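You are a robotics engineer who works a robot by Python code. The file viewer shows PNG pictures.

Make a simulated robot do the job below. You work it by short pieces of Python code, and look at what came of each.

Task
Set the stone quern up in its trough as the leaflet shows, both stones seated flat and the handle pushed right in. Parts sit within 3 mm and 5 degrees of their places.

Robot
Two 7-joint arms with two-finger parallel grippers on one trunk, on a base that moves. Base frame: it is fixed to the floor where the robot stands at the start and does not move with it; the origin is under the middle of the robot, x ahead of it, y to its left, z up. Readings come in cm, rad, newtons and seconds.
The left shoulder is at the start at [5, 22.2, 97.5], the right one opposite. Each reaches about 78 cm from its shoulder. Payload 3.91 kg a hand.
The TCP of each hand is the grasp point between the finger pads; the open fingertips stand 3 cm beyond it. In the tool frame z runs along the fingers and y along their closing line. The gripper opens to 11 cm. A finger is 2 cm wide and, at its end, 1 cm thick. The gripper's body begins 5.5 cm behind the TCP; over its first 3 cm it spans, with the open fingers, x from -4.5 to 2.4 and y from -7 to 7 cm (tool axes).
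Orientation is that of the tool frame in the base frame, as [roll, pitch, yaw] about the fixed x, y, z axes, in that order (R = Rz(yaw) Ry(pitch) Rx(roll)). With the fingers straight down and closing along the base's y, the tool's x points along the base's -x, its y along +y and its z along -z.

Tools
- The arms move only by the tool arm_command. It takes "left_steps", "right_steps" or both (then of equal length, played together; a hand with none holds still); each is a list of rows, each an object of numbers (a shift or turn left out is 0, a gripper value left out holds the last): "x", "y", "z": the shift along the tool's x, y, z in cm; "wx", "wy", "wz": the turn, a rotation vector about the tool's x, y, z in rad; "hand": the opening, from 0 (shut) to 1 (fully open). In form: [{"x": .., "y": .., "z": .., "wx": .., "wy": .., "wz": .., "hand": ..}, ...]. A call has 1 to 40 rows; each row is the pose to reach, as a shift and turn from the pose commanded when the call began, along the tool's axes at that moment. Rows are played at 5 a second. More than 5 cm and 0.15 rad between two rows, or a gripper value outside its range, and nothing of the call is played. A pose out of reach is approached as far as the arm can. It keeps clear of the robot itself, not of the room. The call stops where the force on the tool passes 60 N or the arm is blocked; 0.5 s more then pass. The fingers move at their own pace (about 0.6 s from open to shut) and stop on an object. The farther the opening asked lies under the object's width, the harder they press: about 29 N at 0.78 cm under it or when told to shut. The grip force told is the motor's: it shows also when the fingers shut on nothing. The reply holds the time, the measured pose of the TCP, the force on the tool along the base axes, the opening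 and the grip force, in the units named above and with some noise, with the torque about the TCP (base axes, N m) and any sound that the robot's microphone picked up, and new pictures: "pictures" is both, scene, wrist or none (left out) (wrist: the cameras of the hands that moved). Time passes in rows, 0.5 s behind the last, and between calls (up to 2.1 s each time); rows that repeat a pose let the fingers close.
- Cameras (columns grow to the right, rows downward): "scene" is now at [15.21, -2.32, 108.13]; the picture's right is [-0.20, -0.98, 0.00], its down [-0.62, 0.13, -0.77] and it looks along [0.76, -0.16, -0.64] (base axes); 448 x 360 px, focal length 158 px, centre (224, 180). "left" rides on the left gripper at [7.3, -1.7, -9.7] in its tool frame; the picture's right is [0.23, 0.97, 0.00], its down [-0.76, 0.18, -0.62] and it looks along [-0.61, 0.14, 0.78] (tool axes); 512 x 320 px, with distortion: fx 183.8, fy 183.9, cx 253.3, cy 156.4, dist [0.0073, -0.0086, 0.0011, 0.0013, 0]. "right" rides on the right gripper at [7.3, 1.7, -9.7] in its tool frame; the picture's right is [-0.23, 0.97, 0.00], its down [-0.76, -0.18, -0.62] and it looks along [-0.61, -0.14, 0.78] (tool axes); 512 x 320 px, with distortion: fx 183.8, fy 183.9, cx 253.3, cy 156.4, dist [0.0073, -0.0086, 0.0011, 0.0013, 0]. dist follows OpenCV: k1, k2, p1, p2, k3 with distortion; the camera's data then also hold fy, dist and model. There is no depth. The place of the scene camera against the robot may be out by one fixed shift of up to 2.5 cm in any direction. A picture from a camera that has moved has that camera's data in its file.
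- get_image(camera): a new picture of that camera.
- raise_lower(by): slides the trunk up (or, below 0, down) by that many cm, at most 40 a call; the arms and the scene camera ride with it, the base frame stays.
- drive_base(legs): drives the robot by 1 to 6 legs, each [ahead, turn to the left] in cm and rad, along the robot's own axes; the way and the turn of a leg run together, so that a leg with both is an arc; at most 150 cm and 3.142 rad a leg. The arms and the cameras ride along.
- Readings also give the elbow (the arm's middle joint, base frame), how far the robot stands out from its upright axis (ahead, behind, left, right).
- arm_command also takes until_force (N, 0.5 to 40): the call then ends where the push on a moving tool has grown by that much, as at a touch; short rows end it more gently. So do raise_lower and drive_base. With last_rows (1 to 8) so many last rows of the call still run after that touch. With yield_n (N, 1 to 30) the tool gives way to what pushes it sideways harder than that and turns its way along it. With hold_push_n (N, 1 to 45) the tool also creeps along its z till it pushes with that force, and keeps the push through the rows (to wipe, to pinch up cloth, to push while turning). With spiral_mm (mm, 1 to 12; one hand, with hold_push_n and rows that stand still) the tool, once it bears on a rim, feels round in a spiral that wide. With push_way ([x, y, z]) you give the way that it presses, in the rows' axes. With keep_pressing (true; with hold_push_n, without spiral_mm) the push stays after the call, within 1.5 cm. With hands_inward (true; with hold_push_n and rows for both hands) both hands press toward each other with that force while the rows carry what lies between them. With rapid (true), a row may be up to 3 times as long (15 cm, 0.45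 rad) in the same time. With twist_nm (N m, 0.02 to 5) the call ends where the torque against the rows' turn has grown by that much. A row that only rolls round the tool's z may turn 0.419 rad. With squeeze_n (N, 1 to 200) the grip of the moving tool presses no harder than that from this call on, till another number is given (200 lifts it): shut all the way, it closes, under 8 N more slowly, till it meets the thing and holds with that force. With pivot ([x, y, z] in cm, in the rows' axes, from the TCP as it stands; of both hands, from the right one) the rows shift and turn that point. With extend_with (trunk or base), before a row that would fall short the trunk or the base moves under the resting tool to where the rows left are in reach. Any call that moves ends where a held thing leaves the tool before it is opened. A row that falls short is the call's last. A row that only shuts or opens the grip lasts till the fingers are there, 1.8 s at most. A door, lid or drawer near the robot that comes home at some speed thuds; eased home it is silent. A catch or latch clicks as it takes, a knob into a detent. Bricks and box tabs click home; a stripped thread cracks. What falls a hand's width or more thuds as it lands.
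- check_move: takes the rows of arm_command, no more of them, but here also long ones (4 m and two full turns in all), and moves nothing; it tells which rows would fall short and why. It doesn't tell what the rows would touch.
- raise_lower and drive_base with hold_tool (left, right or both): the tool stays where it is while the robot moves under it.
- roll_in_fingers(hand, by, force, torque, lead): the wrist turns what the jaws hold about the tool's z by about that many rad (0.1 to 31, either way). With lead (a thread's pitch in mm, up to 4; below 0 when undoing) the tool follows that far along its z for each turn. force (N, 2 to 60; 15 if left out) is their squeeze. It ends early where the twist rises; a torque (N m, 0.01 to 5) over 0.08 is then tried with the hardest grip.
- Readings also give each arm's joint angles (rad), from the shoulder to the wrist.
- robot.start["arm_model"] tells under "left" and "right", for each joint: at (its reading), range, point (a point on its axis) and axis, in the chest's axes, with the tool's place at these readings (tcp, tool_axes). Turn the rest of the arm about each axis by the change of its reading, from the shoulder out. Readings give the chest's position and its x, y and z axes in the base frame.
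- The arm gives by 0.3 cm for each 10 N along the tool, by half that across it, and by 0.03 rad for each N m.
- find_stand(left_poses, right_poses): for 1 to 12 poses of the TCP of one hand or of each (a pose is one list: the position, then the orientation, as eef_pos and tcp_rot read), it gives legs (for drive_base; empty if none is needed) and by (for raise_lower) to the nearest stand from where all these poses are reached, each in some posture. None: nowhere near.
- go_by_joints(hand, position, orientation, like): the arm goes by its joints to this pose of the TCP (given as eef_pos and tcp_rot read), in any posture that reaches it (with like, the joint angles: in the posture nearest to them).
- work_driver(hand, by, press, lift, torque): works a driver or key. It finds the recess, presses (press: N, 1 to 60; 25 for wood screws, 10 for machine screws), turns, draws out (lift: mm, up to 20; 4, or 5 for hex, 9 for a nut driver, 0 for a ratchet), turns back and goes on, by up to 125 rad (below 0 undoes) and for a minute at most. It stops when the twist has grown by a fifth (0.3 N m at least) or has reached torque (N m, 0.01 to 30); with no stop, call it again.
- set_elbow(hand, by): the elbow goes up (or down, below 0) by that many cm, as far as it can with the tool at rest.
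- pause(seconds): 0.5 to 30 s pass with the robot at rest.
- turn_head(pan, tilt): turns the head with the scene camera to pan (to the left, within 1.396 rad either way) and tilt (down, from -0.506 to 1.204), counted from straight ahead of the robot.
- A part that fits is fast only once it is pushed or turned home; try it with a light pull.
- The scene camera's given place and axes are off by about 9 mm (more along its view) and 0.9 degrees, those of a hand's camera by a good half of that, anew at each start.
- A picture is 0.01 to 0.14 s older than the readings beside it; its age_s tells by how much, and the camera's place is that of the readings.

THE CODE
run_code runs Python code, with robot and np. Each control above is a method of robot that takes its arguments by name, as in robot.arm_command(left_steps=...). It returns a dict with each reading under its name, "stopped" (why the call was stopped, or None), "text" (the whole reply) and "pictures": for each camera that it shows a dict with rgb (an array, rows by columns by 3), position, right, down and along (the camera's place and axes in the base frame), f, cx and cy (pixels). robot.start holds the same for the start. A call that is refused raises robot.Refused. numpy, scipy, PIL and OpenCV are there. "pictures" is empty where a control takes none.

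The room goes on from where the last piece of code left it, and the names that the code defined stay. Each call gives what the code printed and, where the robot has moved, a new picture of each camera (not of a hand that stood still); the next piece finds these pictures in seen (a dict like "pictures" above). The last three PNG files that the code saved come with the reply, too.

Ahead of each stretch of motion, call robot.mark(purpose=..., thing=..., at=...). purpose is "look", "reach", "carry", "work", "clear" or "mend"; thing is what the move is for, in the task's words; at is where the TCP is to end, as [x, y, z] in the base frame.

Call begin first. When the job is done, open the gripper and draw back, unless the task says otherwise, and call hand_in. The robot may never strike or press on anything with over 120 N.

Request:
begin()

```text
The code runs in /workdir/runs/start0.
t: 0.0
left_eef_pos: [34.11, -2.1, 108.76]
left_tcp_rot: [3.14, 0.0, 3.141]
left_contact_force: [0.1, 0.9, 0.3]
left_ft_torque: [-0.01, 0.01, 0.02]
left_gripper_width: 10.99
left_gripper_force: 0.1
left_joint angles: [2.159, 0.094, -1.26, 1.333, -1.031, 2.011, -1.684]
left_elbow: [29.55, 22.98, 114.5]
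right_eef_pos: [29.21, -27.86, 114.04]
right_tcp_rot: [-3.141, -0.001, 3.14]
right_contact_force: [0.6, 0.0, -0.7]
right_ft_torque: [-0.01, -0.03, 0.01]
right_gripper_width: 10.99
right_gripper_force: 0.1
right_joint angles: [0.012, 2.435, 0.648, 1.613, 2.56, -1.948, 0.552]
right_elbow: [6.31, -40.84, 120.88]
trunk travel left (down, up): [-21.7, 26.6]
robot x, y, heading: [0.52, 0.46, 0.0]
stands out: [38.6, 29.3, 29.8, 48.1]
chest position: [-0.08, -0.03, 97.47]
chest axes: [[1.0, 0.0, 0.0], [0.0, 1.0, 0.0], [0.0, 0.0, 1.0]]
head pan, tilt: [-0.204, 0.688]
at 0 s; pictures: scene, right, left
```

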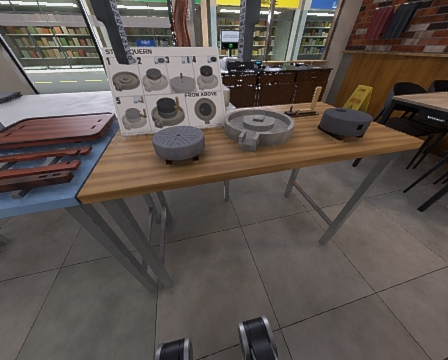

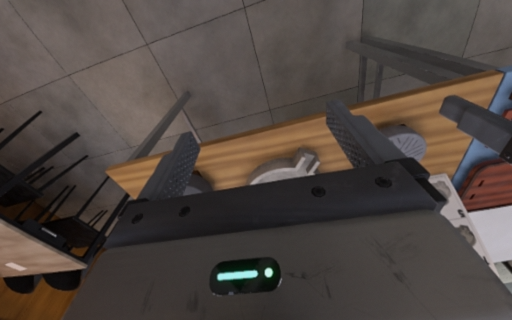

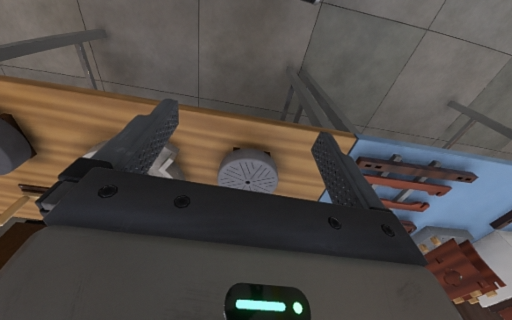

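```python
from PIL import Image
import cv2
print(robot.start.keys())
for k,v in robot.start['pictures'].items():
    print(k,{a:b for a,b in v.items() if a!='rgb'})
print(robot.start['arm_model'])
def save(img,name,box=None,s=4):
    if box is not None:
        x0,y0,x1,y1=box; img=img[y0:y1,x0:x1]
    im=Image.fromarray(img).resize((img.shape[1]*s,img.shape[0]*s),Image.BICUBIC); im.save(name)
sc=robot.start['pictures']['scene']['rgb']
save(sc,'a.png',(90,30,240,150),8)
save(sc,'b.png',(210,70,390,170),7)
save(sc,'c.png',None,3)
```

```text
dict_keys(['stopped', 'text', 't', 'left_eef_pos', 'left_tcp_rot', 'left_contact_force', 'left_ft_torque', 'left_gripper_width', 'left_gripper_force', 'left_joint angles', 'left_elbow', 'right_eef_pos', 'right_tcp_rot', 'right_contact_force', 'right_ft_torque', 'right_gripper_width', 'right_gripper_force', 'right_joint angles', 'right_elbow', 'trunk travel left (down, up)', 'robot x, y, heading', 'stands out', 'chest position', 'chest axes', 'head pan, tilt', 'pictures', 'arm_model'])
scene {'position': array([ 15.21,  -2.32, 108.13]), 'right': array([-0.2023, -0.9793,  0.    ]), 'down': array([-0.6222,  0.1286, -0.7722]), 'along': array([ 0.7562, -0.1562, -0.6354]), 'f': 158.5, 'cx': 224.0, 'cy': 180.0, 'age_s': 0.024}
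right {'position': array([ 21.9 , -26.29, 123.64]), 'right': array([2.290e-01, 9.734e-01, 4.000e-04]), 'down': array([ 0.7608, -0.1792,  0.6238]), 'along': array([ 0.6073, -0.1425, -0.7815]), 'f': 183.8, 'cx': 253.3, 'cy': 156.4, 'fy': 183.9, 'dist': array([ 0.0073, -0.0086,  0.0011,  0.0013,  0.    ]), 'model': 'radial', 'age_s': 0.045}
left {'position': array([ 26.75,  -3.61, 118.52]), 'right': array([-2.268e-01,  9.740e-01,  6.000e-04]), 'down': array([0.7616, 0.177 , 0.6234]), 'along': array([ 0.6071,  0.1418, -0.7818]), 'f': 183.8, 'cx': 253.3, 'cy': 156.4, 'fy': 183.9, 'dist': array([ 0.0073, -0.0086,  0.0011,  0.0013,  0.    ]), 'model': 'radial', 'age_s': 0.03}
{'left': {'at': [2.15932, 0.09495, -1.26065, 1.33343, -1.03097, 2.00992, -1.68477], 'range': [[-1.15192, 2.96706], [-0.40143, 2.56563], [-2.56563, 2.56563], [0.03491, 2.51327], [-2.86234, 2.86234], [-2.00713, 2.00713], [-3.00197, 3.00197]], 'point': [[5.0, 15.78, 0.0], [5.0, 22.22, 0.0], [12.39, 23.07, 4.93], [29.45, 23.15, 17.05], [32.06, 15.49, 21.91], [34.07, -2.12, 30.24], [34.08, -2.12, 24.74]], 'axis': [[0.0, -1.0, 0.0], [-0.5551, 0.0, 0.8318], [-0.828, -0.0947, -0.5526], [0.5527, -0.3038, -0.776], [-0.1029, 0.8991, -0.4254], [0.9935, 0.114, 0.0006], [-0.0006, 0.0001, 1.0]], 'slides': [False, False, False, False, False, False, False], 'tcp': [34.08, -2.12, 11.24], 'tool_axes': [[-1.0, -0.0003, -0.0006], [-0.0003, 1.0, -0.0001], [0.0006, -0.0001, -1.0]]}, 'right': {'at': [0.01239, 2.43543, 0.64682, 1.61286, 2.5604, -1.94761, 0.551], 'range': [[-1.15192, 2.96706], [-0.40143, 2.56563], [-2.56563, 2.56563], [0.03491, 2.51327], [-2.86234, 2.86234], [-2.00713, 2.00713], [-3.00197, 3.00197]], 'point': [[5.0, -15.78, 0.0], [5.0, -22.22, 0.0], [4.92, -28.02, 6.79], [6.31, -40.62, 23.44], [13.66, -37.4, 28.39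], [29.19, -27.89, 35.61], [29.19, -27.89, 30.11]], 'axis': [[0.0, -1.0, 0.0], [-0.9999, 0.0, -0.0124], [-0.0094, -0.6489, 0.7608], [-0.609, 0.6072, 0.5103], [0.7928, 0.4854, 0.3685], [0.5222, -0.8529, 0.0001], [0.0006, 0.0002, -1.0]], 'slides': [False, False, False, False, False, False, False], 'tcp': [29.2, -27.89, 16.61], 'tool_axes': [[-1.0, 0.0016, -0.0006], [0.0016, 1.0, 0.0002], [0.0006, 0.0002, -1.0]]}}
at 0 s; pictures: a.png, b.png, c.png
```

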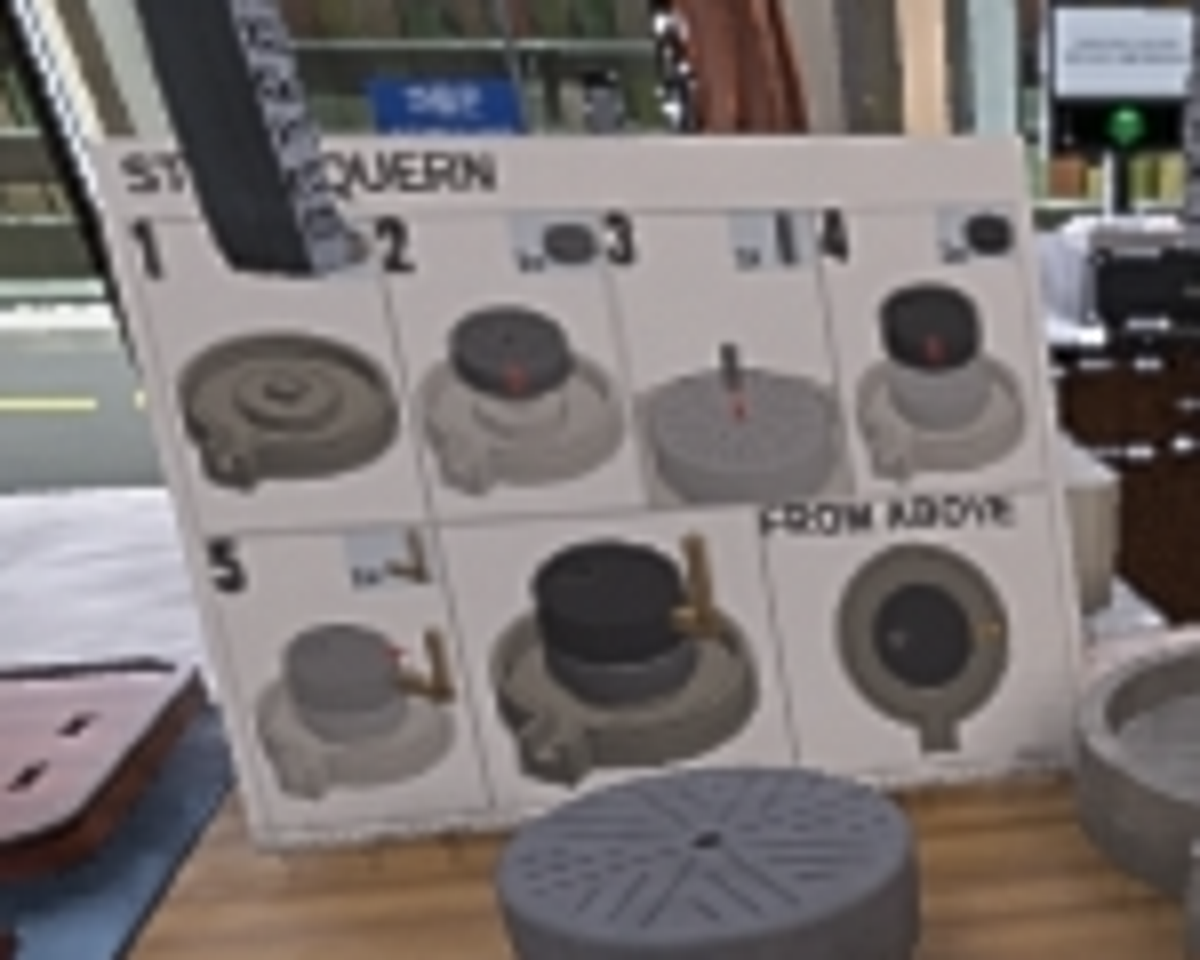

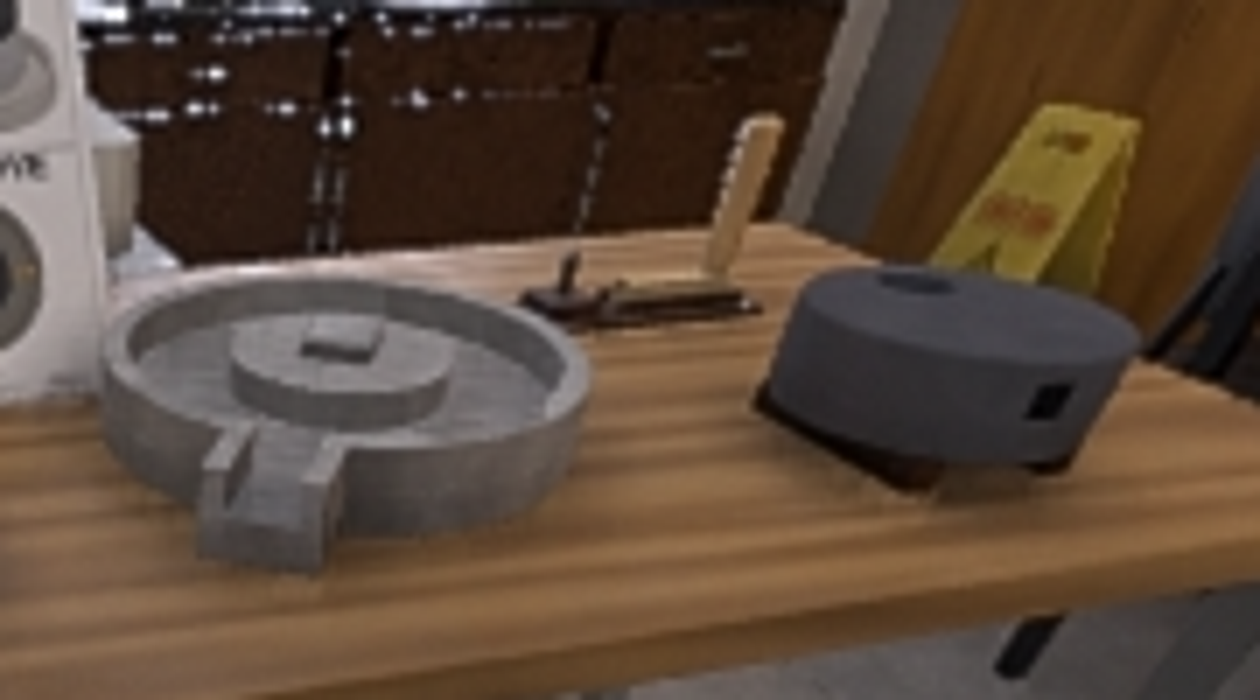

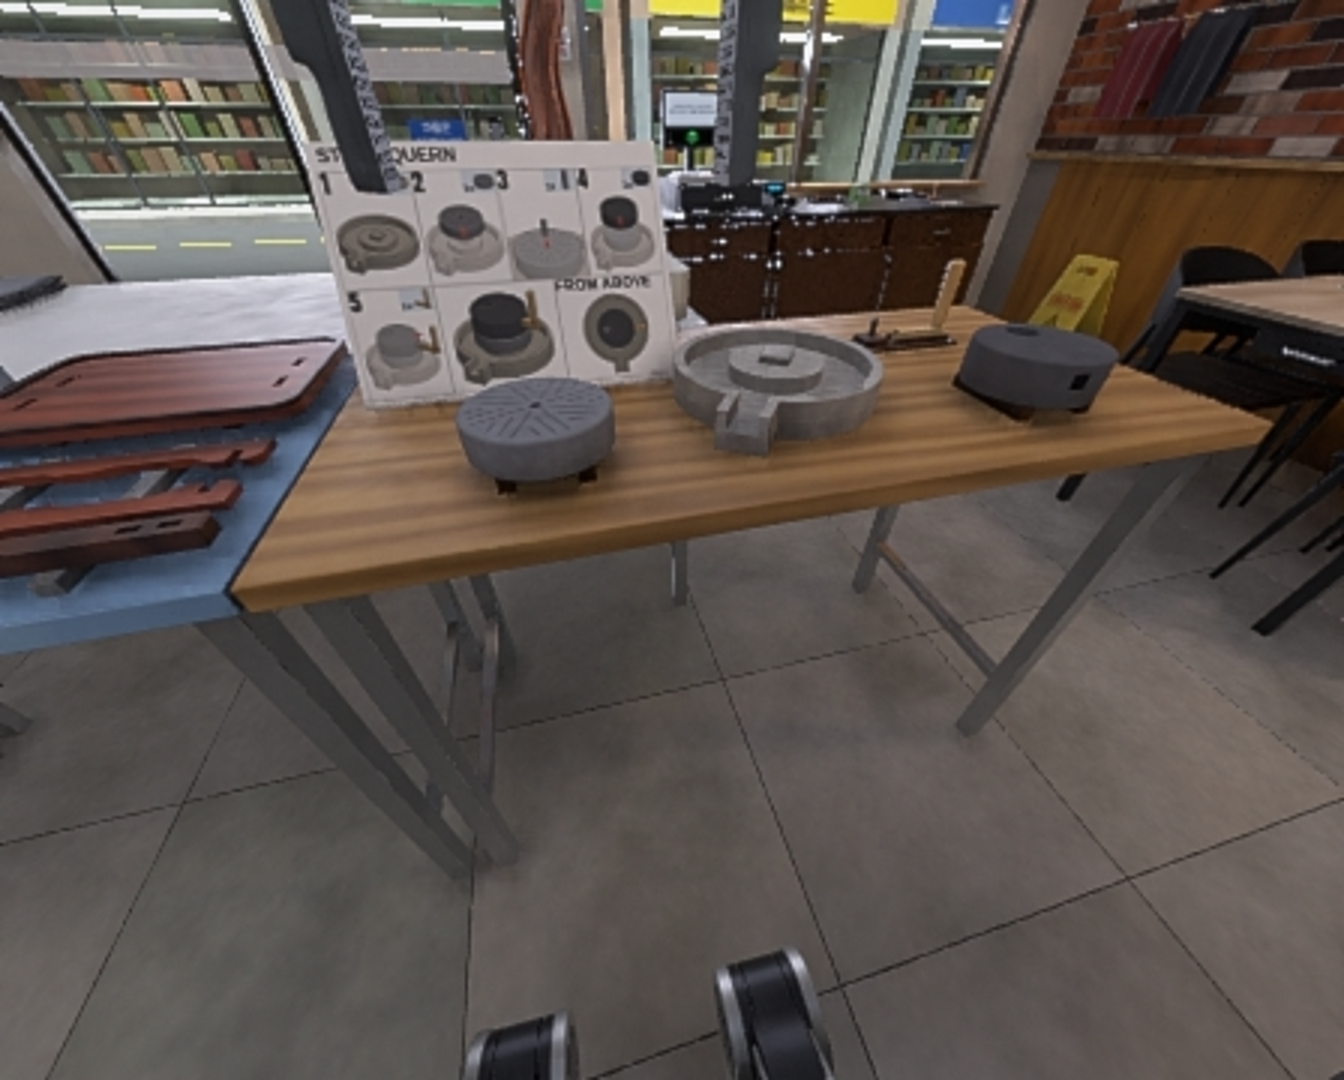

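```python
def avgimg(cam,n=6):
    ps=[robot.get_image(camera=cam) for i in range(n)]
    p0=ps[-1]['pictures'][cam] if 'pictures' in ps[-1] else ps[-1]
    a=np.mean([ (p['pictures'][cam] if 'pictures' in p else p)['rgb'].astype(float) for p in ps],0)
    q=dict(p0); q['rgb']=np.clip(a+.5,0,255).astype(np.uint8); q['f32']=a
    return q
r=robot.get_image(camera='scene'); print(r.keys(), r['text'])
S0=avgimg('scene'); L0=avgimg('left'); R0=avgimg('right')
save(S0['rgb'],'a.png',(100,40,230,140),10)
save(L0['rgb'],'b.png',(0,80,380,240),4)
save(R0['rgb'],'c.png',(100,60,512,240),3)
```

```text
dict_keys(['stopped', 'text', 'taken', 'pictures']) taken
at 0 s; pictures: a.png, b.png, c.png
```

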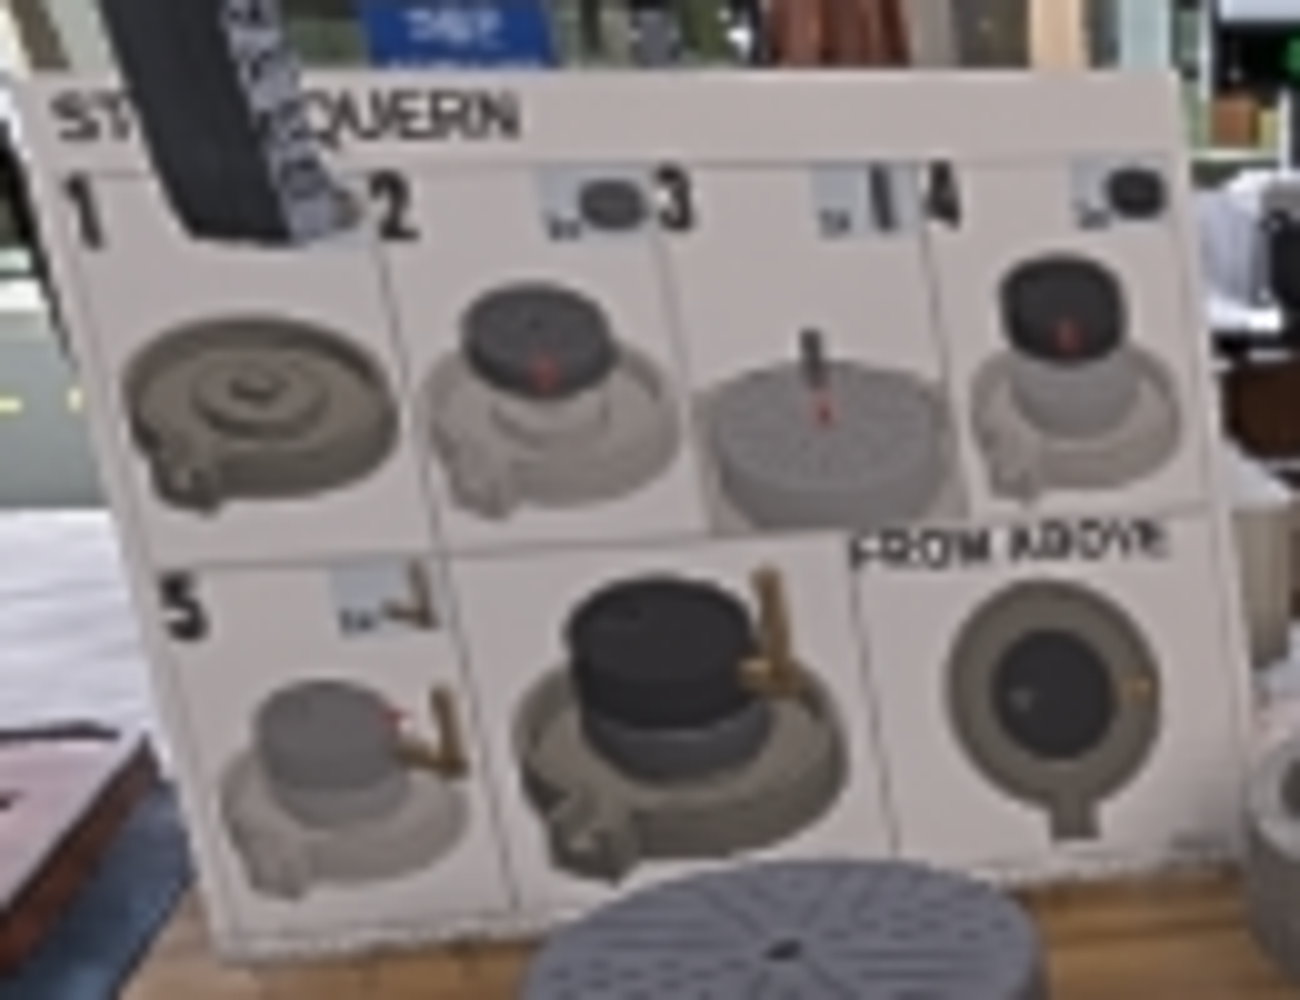

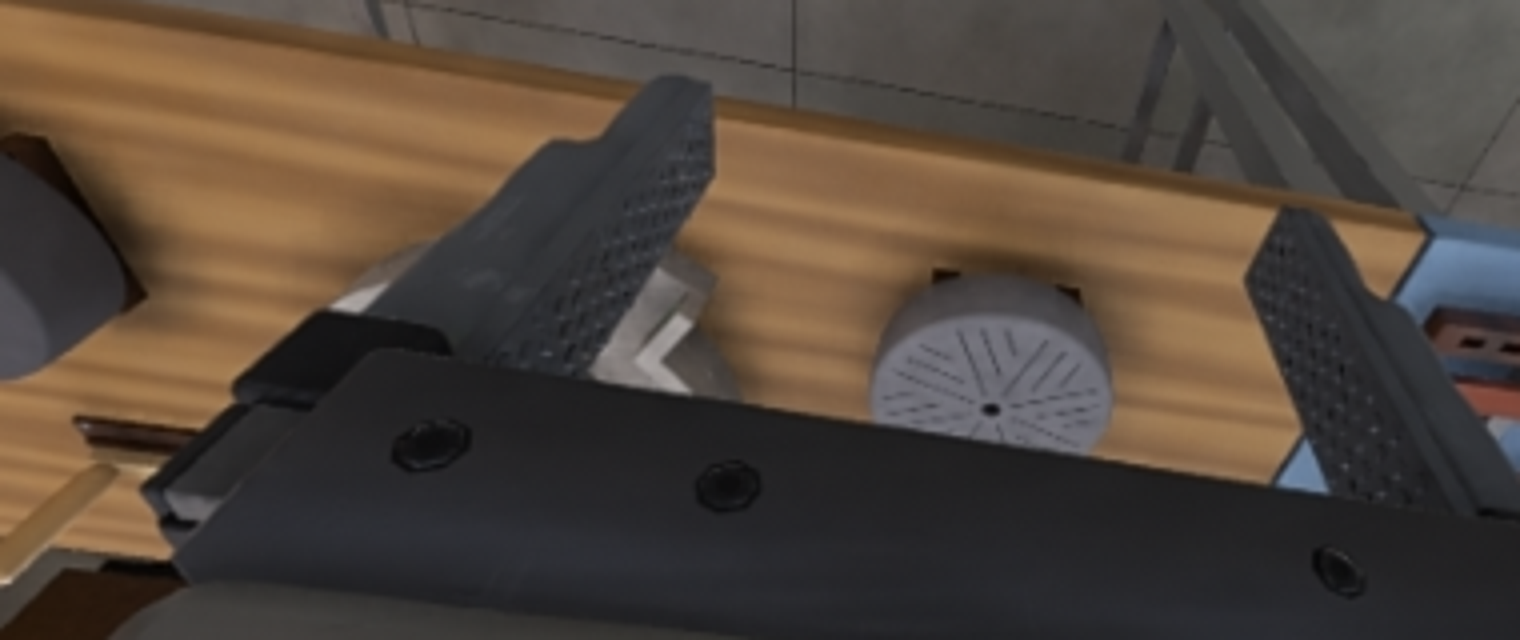

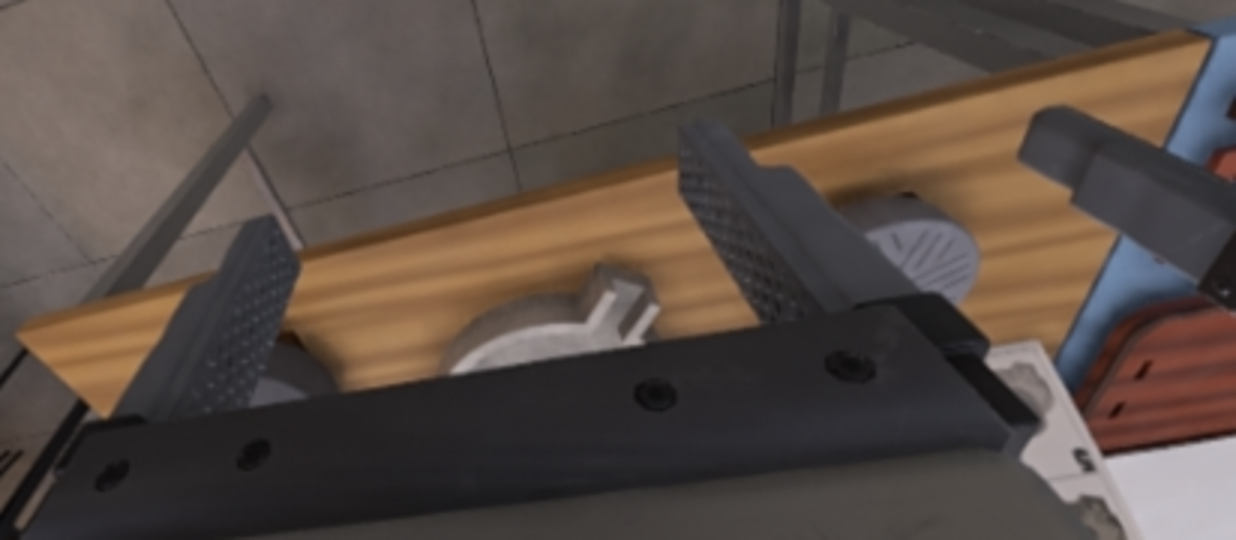

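```python
from scipy.spatial.transform import Rotation as Rot
from scipy.optimize import least_squares
def camR(c):
    R=np.stack([c['right'],c['down'],c['along']],1)
    u,s,vt=np.linalg.svd(R); return u@vt
def K(c): return np.array([[c['f'],0,c['cx']],[0,c.get('fy',c['f']),c['cy']],[0,0,1.]])
def ray(c,uv):
    uv=np.array(uv,float).reshape(-1,1,2)
    n=cv2.undistortPoints(uv,K(c),np.array(c.get('dist',np.zeros(5)),float)).reshape(-1,2)
    d=np.c_[n,np.ones(len(n))]@camR(c).T
    d/=np.linalg.norm(d,axis=1,keepdims=True)
    return d[0] if len(d)==1 else d
def proj(c,P):
    P=np.atleast_2d(np.array(P,float)); q=(P-c['position'])@camR(c)
    x=q[:,0]/q[:,2]; y=q[:,1]/q[:,2]
    k1,k2,p1,p2,k3=c.get('dist',np.zeros(5)); r2=x*x+y*y
    g=1+k1*r2+k2*r2**2+k3*r2**3
    xd=x*g+2*p1*x*y+p2*(r2+2*x*x); yd=y*g+p1*(r2+2*y*y)+2*p2*x*y
    return np.c_[c['f']*xd+c['cx'],c.get('fy',c['f'])*yd+c['cy']]
def onz(c,uv,z):
    d=ray(c,uv); p=c['position']
    if d.ndim==1: return p+d*(z-p[2])/d[2]
    return p+d*((z-p[2])/d[:,2])[:,None]
def tri(obs):
    A=np.zeros((3,3)); b=np.zeros(3)
    for c,uv in obs:
        d=ray(c,uv); M=np.eye(3)-np.outer(d,d); A+=M; b+=M@c['position']
    P=np.linalg.solve(A,b)
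    return P.round(2),[ (proj(c,P)[0]-uv).round(1) for c,uv in obs]
np.set_printoptions(suppress=True,precision=3,linewidth=150)
print('corner L',tri([(S0,(77.3,196)),(L0,(357,138)),(R0,(502.7,73.3))]))
print('corner L',tri([(L0,(357,138)),(R0,(502.7,73.3))]))
print('corner R',tri([(S0,(424,141.3)),(R0,(106,171.7))]))
print('hole',tri([(S0,(178.5,134.8)),(L0,(247.75,182.25))]))
save(S0['rgb'],'a.png',(215,100,300,160),14)
save(S0['rgb'],'b.png',(275,75,385,150),12)
save(S0['rgb'],'c.png',(140,115,220,175),14)
```

```text
corner L (array([43.09, 22.2 , 84.76]), [array([0.3, 3. ]), array([-4.9, -0.1]), array([7.8, 0.6])])
corner L (array([46.29, 28.82, 77.78]), [array([-0.1,  0.2]), array([ 0.1, -0.3])])
corner R (array([ 48.18, -75.69,  85.1 ]), [array([2.5, 0.9]), array([2. , 1.4])])
hole (array([54.54,  1.43, 91.71]), [array([-1.1, -0.1]), array([-1.2, -0.3])])
at 0 s; pictures: a.png, b.png, c.png
```

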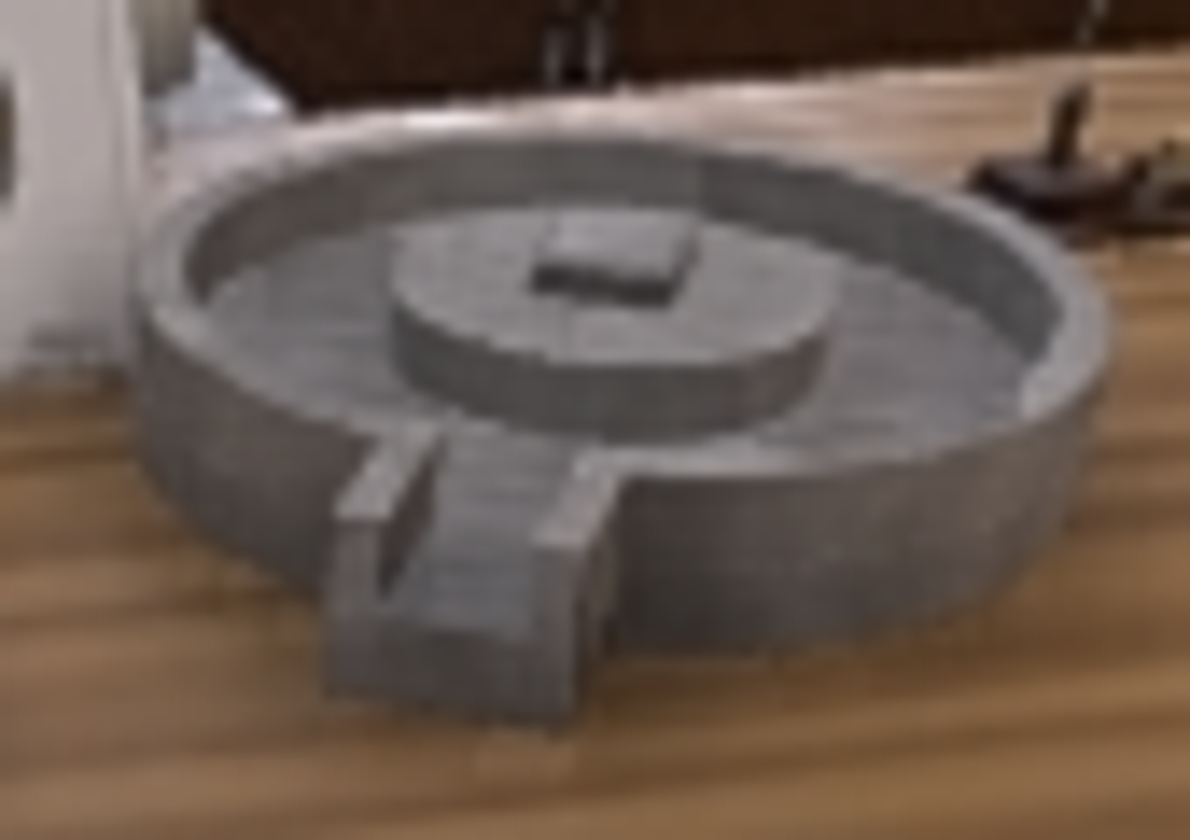

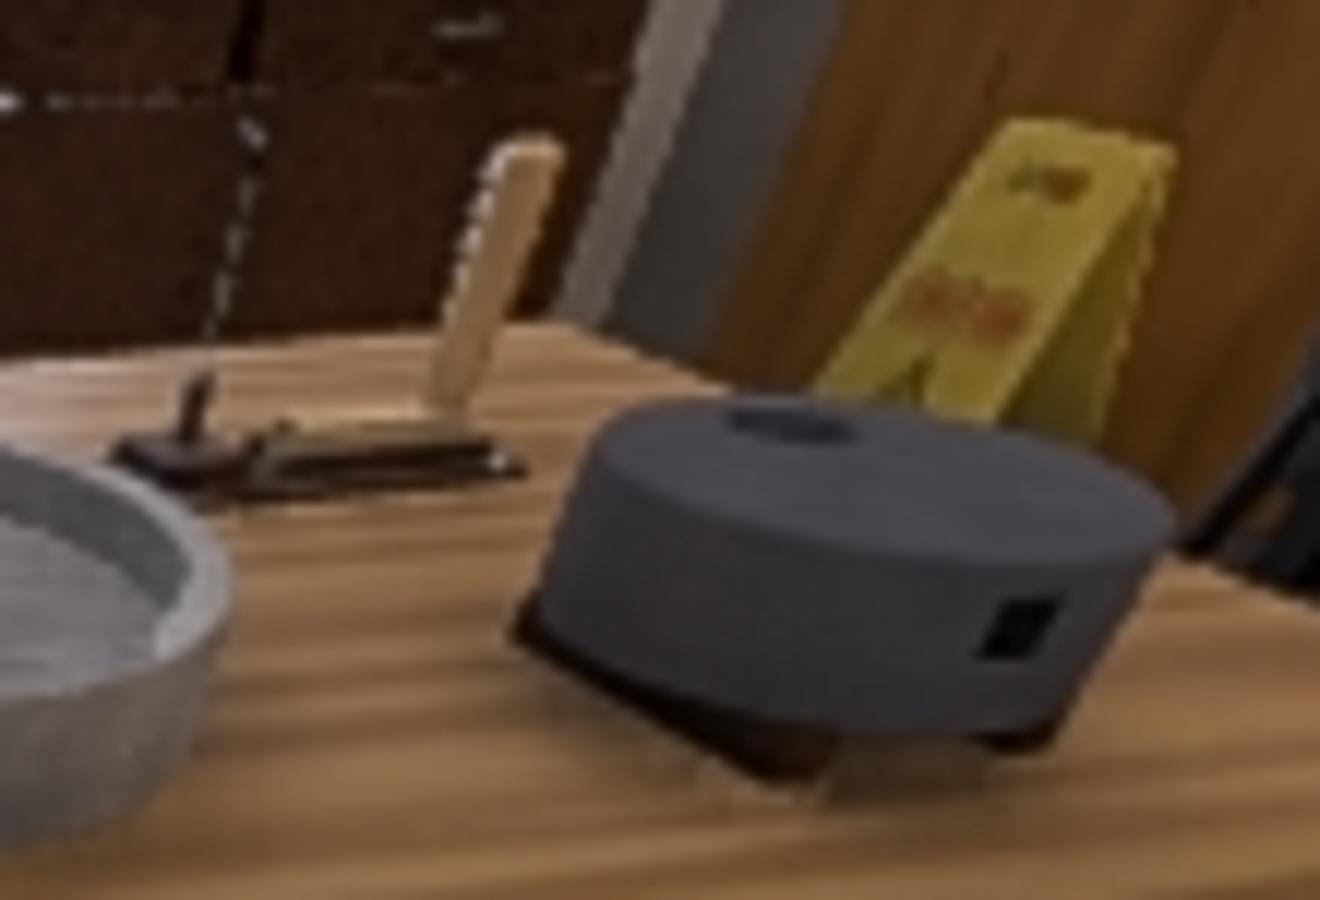

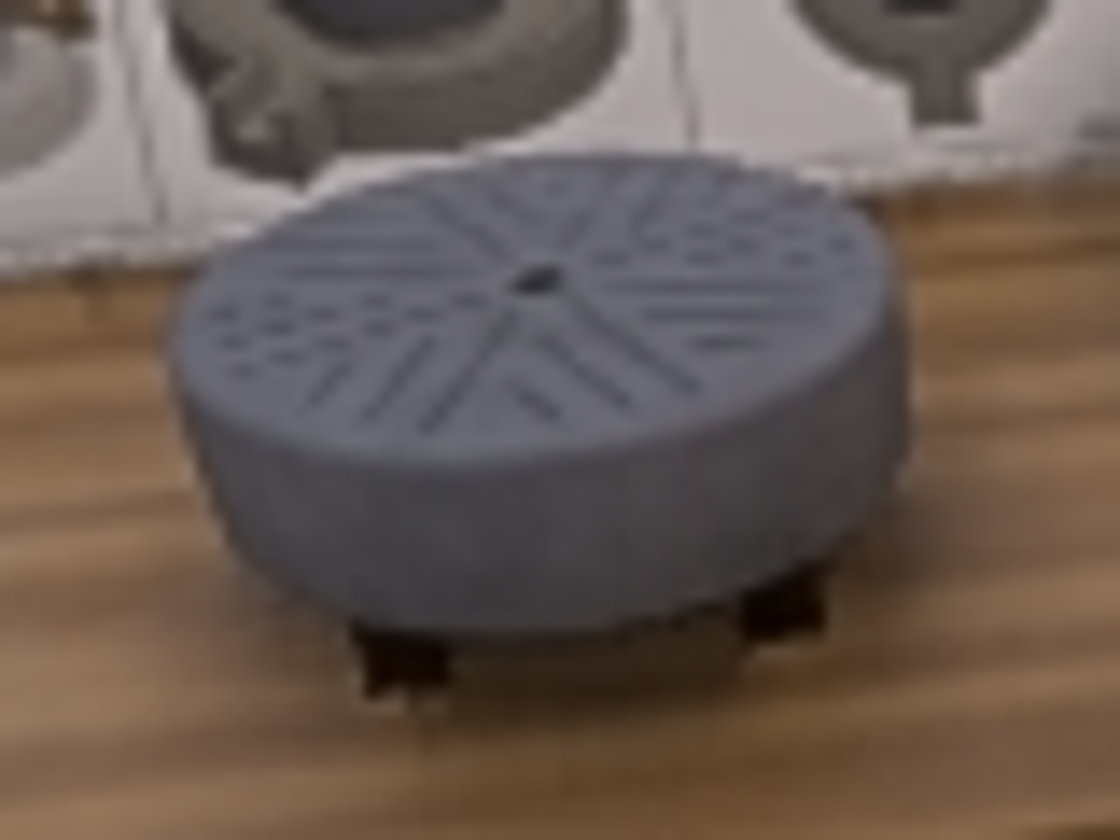

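```python
from PIL import ImageDraw
def view(c,name,box=None,s=4,grid=10,gamma=1.0,lines=(),pts=(),gain=1.0):
    img=c['f32'] if 'f32' in c else c['rgb'].astype(float)
    H,W=img.shape[:2]
    if box is None: box=(0,0,W,H)
    x0,y0,x1,y1=[int(v) for v in box]; x0=max(x0,0);y0=max(y0,0);x1=min(x1,W);y1=min(y1,H)
    a=cv2.resize(img[y0:y1,x0:x1].astype(np.float32),None,fx=s,fy=s,interpolation=cv2.INTER_CUBIC)
    a=(255*np.clip(gain*a/255,0,1)**gamma).astype(np.uint8)
    im=Image.fromarray(a); d=ImageDraw.Draw(im,'RGBA')
    if grid:
        for x in range((x0//grid+1)*grid,x1,grid):
            d.line([((x-x0)*s,0),((x-x0)*s,8)],fill=(255,255,0,255)); d.text(((x-x0)*s+2,8),str(x),fill=(255,255,0,255))
            for y in range((y0//grid+1)*grid,y1,grid):
                X,Y=(x-x0)*s,(y-y0)*s; d.line([(X-2,Y),(X+2,Y)],fill=(255,255,0,160)); d.line([(X,Y-2),(X,Y+2)],fill=(255,255,0,160))
        for y in range((y0//grid+1)*grid,y1,grid):
            d.line([(0,(y-y0)*s),(8,(y-y0)*s)],fill=(255,255,0,255)); d.text((10,(y-y0)*s-5),str(y),fill=(255,255,0,255))
    for L in lines:
        L=np.array(L,float)
        if ((L-c['position'])@c['along']).min()<0.5: continue
        uv=proj(c,L); d.line([((u-x0)*s,(v-y0)*s) for u,v in uv],fill=(0,255,0,170),width=1)
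    for u,v in pts:
        X,Y=(u-x0)*s,(v-y0)*s; d.ellipse([X-1.5,Y-1.5,X+1.5,Y+1.5],fill=(255,0,0,255))
    im.save(name)
view(S0,'a.png',None,3,20,0.8); view(L0,'b.png',None,3,20,0.7); view(R0,'c.png',None,3,20,0.7)
```

```text
at 0 s; pictures: a.png, b.png, c.png
```

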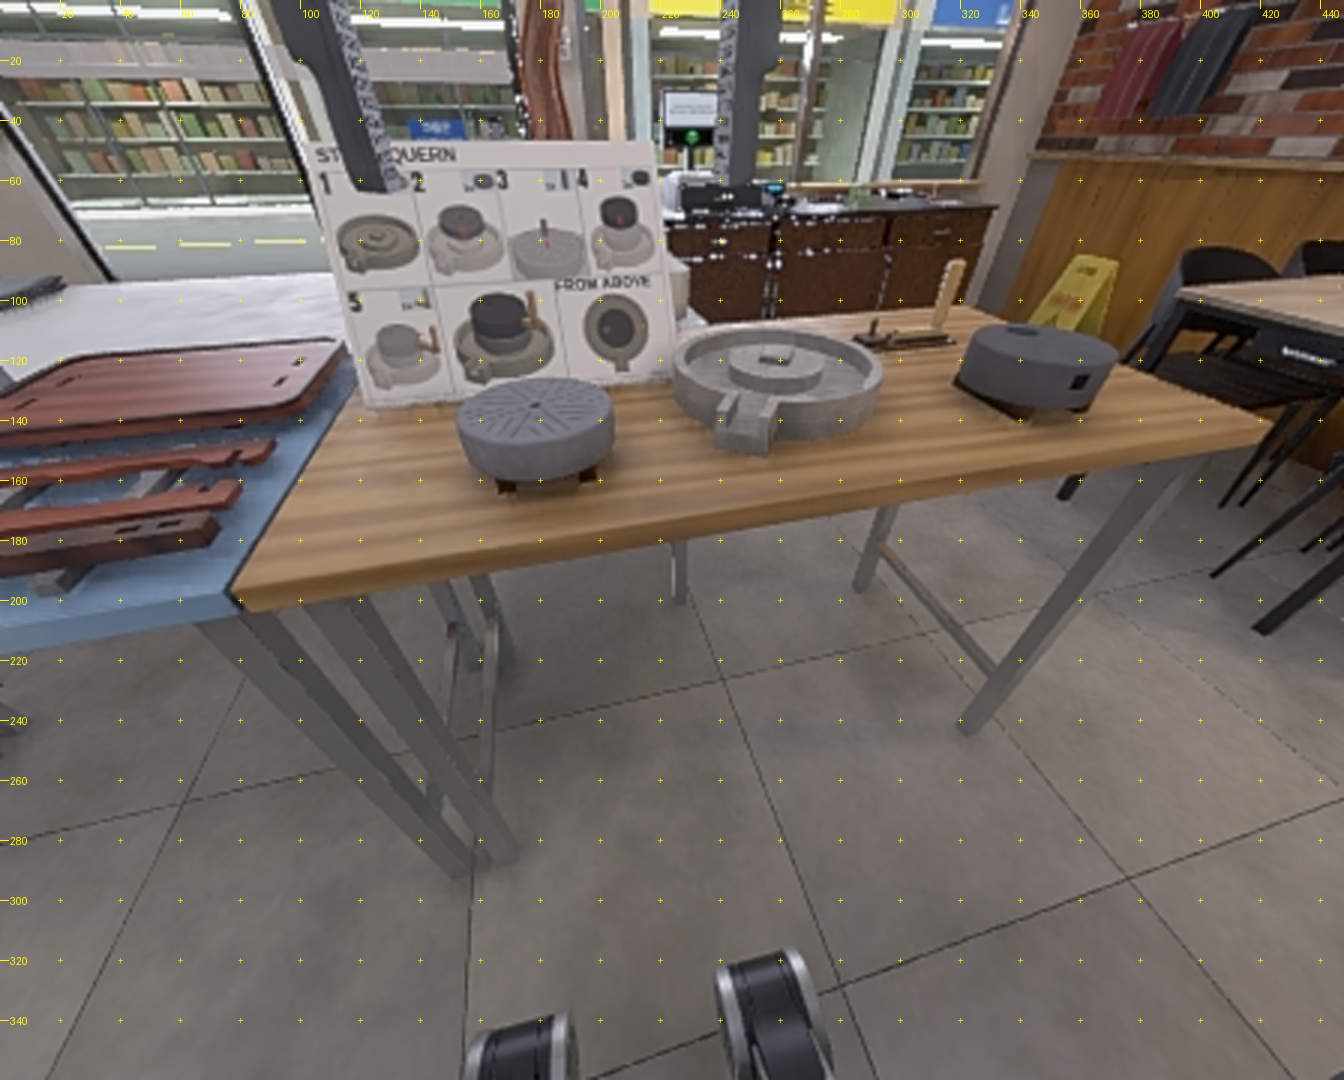

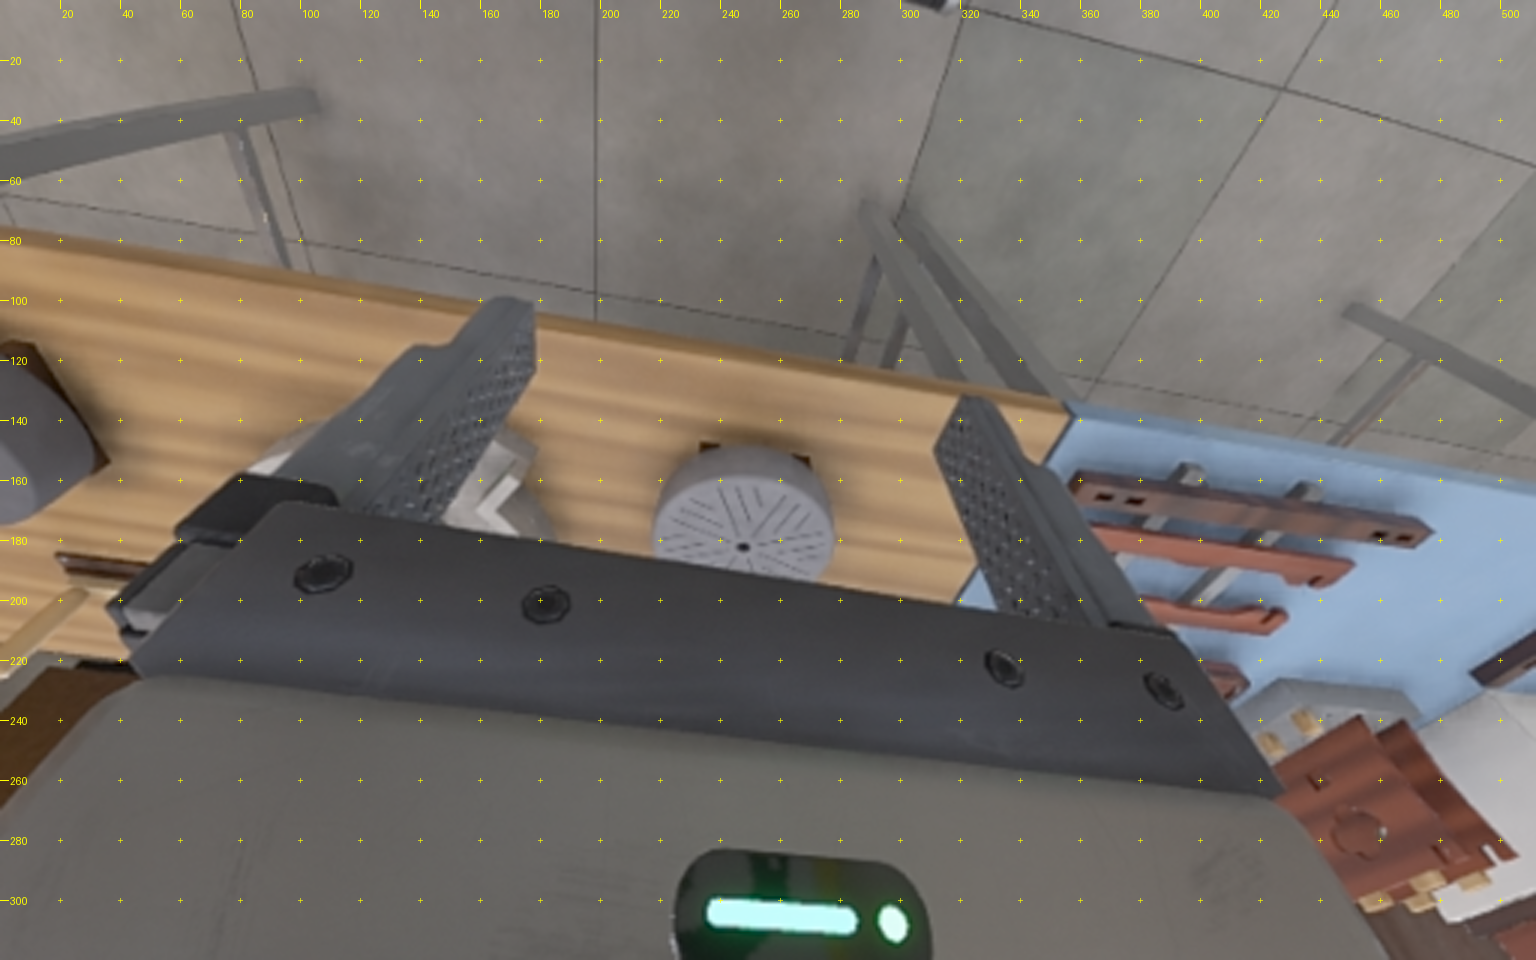

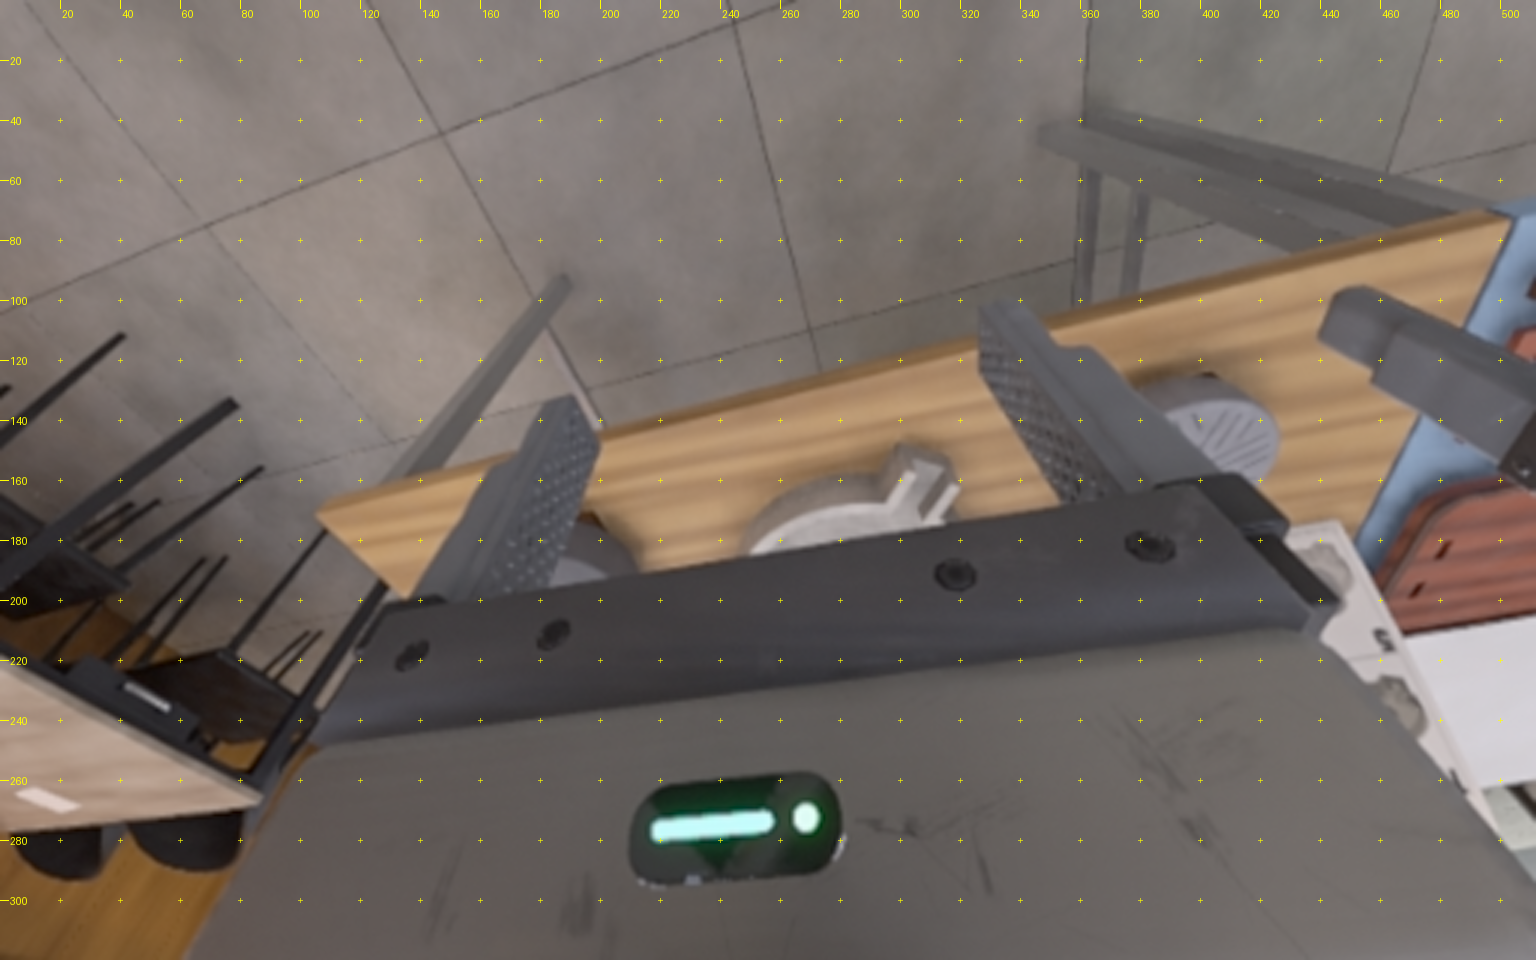

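```python
S0['cam']='scene';L0['cam']='left';R0['cam']='right'
def corr(c,d):
    # d: shift (cm) and turn (rad) in the camera's own axes
    R=camR(c); R2=R@Rot.from_rotvec(d[3:6]).as_matrix()
    q=dict(c); q['position']=c['position']+R@d[:3]; q['right'],q['down'],q['along']=R2.T
    return q
def Rm(rpy): return Rot.from_euler('xyz',rpy).as_matrix()
st=robot.start
TL=(np.array([34.06,-2.12,108.75]),Rm(st['left_tcp_rot'])); TR=(np.array(st['right_eef_pos']),Rm(st['right_tcp_rot']))
t3=lambda u,v:(u/3,v/3)
pts={
'A':([(S0,t3(723,679)),(L0,t3(596,292)),(R0,t3(811,328))],'floor'),
'B':([(S0,t3(841,986)),(R0,t3(734,22))],'floor'),
'C':([(S0,t3(1129,877)),(R0,t3(443,133))],'floor'),
'D':([(S0,t3(182,803)),(L0,t3(1092,381)),(R0,t3(1388,175))],'floor'),
'E':([(S0,t3(473,739)),(R0,t3(1076,258))],'floor'),
'cL':([(S0,t3(232,588)),(L0,t3(1071,415)),(R0,t3(1508,221))],'table'),
'cR':([(S0,t3(1272,424)),(R0,t3(318,515))],'table'),
'hole':([(S0,t3(535.5,404.4)),(L0,t3(743,547))],None),
'b1':([(S0,(199.1,160.1)),(L0,t3(700,442))],'table'),
'b2':([(S0,(166.1,164.9)),(L0,t3(810,458))],'table'),
'sp1':([(S0,(239.1,136.9)),(L0,t3(520,484)),(R0,t3(959,487))],None),
'sp2':([(S0,(238.3,149.4)),(L0,t3(538,447)),(R0,t3(948,456))],'table'),
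'leaf':([(S0,t3(366,408)),(R0,t3(1338,521))],'table'),
'rb':([(S0,(275+505/12,75+638/12)),(L0,t3(110,462))],'table'),
}
fixed=[(L0,TL,(1,-5.5,3),t3(533,302)),(L0,TL,(-1,-5.5,3),t3(537,370)),(L0,TL,(1,5.5,3),t3(962,396)),(L0,TL,(-1,5.5,3),t3(934,449)),
(R0,TR,(1,-5.5,3),t3(573,396)),(R0,TR,(-1,-5.5,3),t3(601,447)),(R0,TR,(1,5.5,3),t3(980,305)),(R0,TR,(-1,5.5,3),t3(978,371)),
(S0,TL,(1,-5.5,3),t3(727,186)),(S0,TL,(1,5.5,3),t3(385,192))]
for c,T,p,uv in fixed: print(c['cam'],p,proj(c,T[0]+T[1]@np.array(p))[0]-uv)
names=list(pts); ci={'scene':0,'left':1,'right':2}
def res(x,show=False):
    D=x[:18].reshape(3,6); zt=x[18]; P=x[19:].reshape(-1,3); r=[]
    for n,p in zip(names,P):
        for c,uv in pts[n][0]:
            e=proj(corr(c,D[ci[c['cam']]]),p)[0]-uv; r+=list(e/0.5)
        if pts[n][1]=='floor': r.append(p[2]/0.05)
        if pts[n][1]=='table': r.append((p[2]-zt)/0.1)
    for c,T,p,uv in fixed:
        e=proj(corr(c,D[ci[c['cam']]]),T[0]+T[1]@np.array(p))[0]-uv; r+=list(e/1.5)
        if show: print(c['cam'],p,e)
    r+=list(D[0,:3]/1.5)+list(D[0,3:]/0.012)+list(D[1:,:3].ravel()/0.35)+list(D[1:,3:].ravel()/0.007)
    return np.array(r)
x0=np.r_[np.zeros(18),78,np.concatenate([onz(*pts[n][0][-1],0 if pts[n][1]=='floor' else 79) for n in names])]
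sol=least_squares(res,x0,loss='soft_l1'); x=sol.x; print(np.abs(res(x,True)).max())
D0=x[:18].reshape(3,6); print(D0,x[18])
for n,p in zip(names,x[19:].reshape(-1,3)): print(n,p)
print(np.sqrt(np.diag(np.linalg.inv(sol.jac.T@sol.jac)))[:19])
```

```text
left (1, -5.5, 3) [1.69  2.068]
left (-1, -5.5, 3) [0.772 3.247]
left (1, 5.5, 3) [-0.499  0.667]
left (-1, 5.5, 3) [-1.481  2.305]
right (1, -5.5, 3) [-5.832  1.899]
right (-1, -5.5, 3) [-4.708  4.203]
right (1, 5.5, 3) [0.565 1.998]
right (-1, 5.5, 3) [0.794 3.996]
scene (1, -5.5, 3) [-2.58  18.533]
scene (1, 5.5, 3) [-7.624 20.064]
left (1, -5.5, 3) [ 0.997 -0.905]
left (-1, -5.5, 3) [0.053 0.862]
left (1, 5.5, 3) [ 0.686 -1.293]
left (-1, 5.5, 3) [-0.594  0.669]
right (1, -5.5, 3) [ 0.287 -1.238]
right (-1, -5.5, 3) [0.497 0.332]
right (1, 5.5, 3) [-0.983  0.06 ]
right (-1, 5.5, 3) [-0.548  0.936]
scene (1, -5.5, 3) [-0.166 -1.13 ]
scene (1, 5.5, 3) [ 0.599 -0.899]
4.220994214865527
[[-0.205  2.121 -0.86  -0.019 -0.007  0.   ]
 [-0.093  0.11   0.192 -0.002  0.004 -0.001]
 [-0.173  0.369 -0.814 -0.    -0.003  0.001]] 79.9520393789012
A [ 79.093 -27.767   0.001]
B [ 19.498 -30.853   0.   ]
C [ 22.605 -90.632   0.002]
D [73.281 92.32   0.001]
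E [76.021 32.603 -0.002]
cL [45.594 27.199 79.94 ]
cR [ 51.16  -83.846  79.929]
hole [60.401  2.912 86.37 ]
b1 [55.196 -2.16  79.953]
b2 [54.688  7.598 79.945]
sp1 [ 59.449 -15.842  84.273]
sp2 [ 58.953 -15.728  79.954]
leaf [78.153 26.12  79.984]
rb [ 69.267 -52.965  79.961]
[0.158 0.186 0.165 0.005 0.004 0.004 0.098 0.105 0.138 0.005 0.004 0.004 0.096 0.104 0.157 0.005 0.004 0.004 0.267]
at 0 s; pictures: none, as the robot has not moved
```

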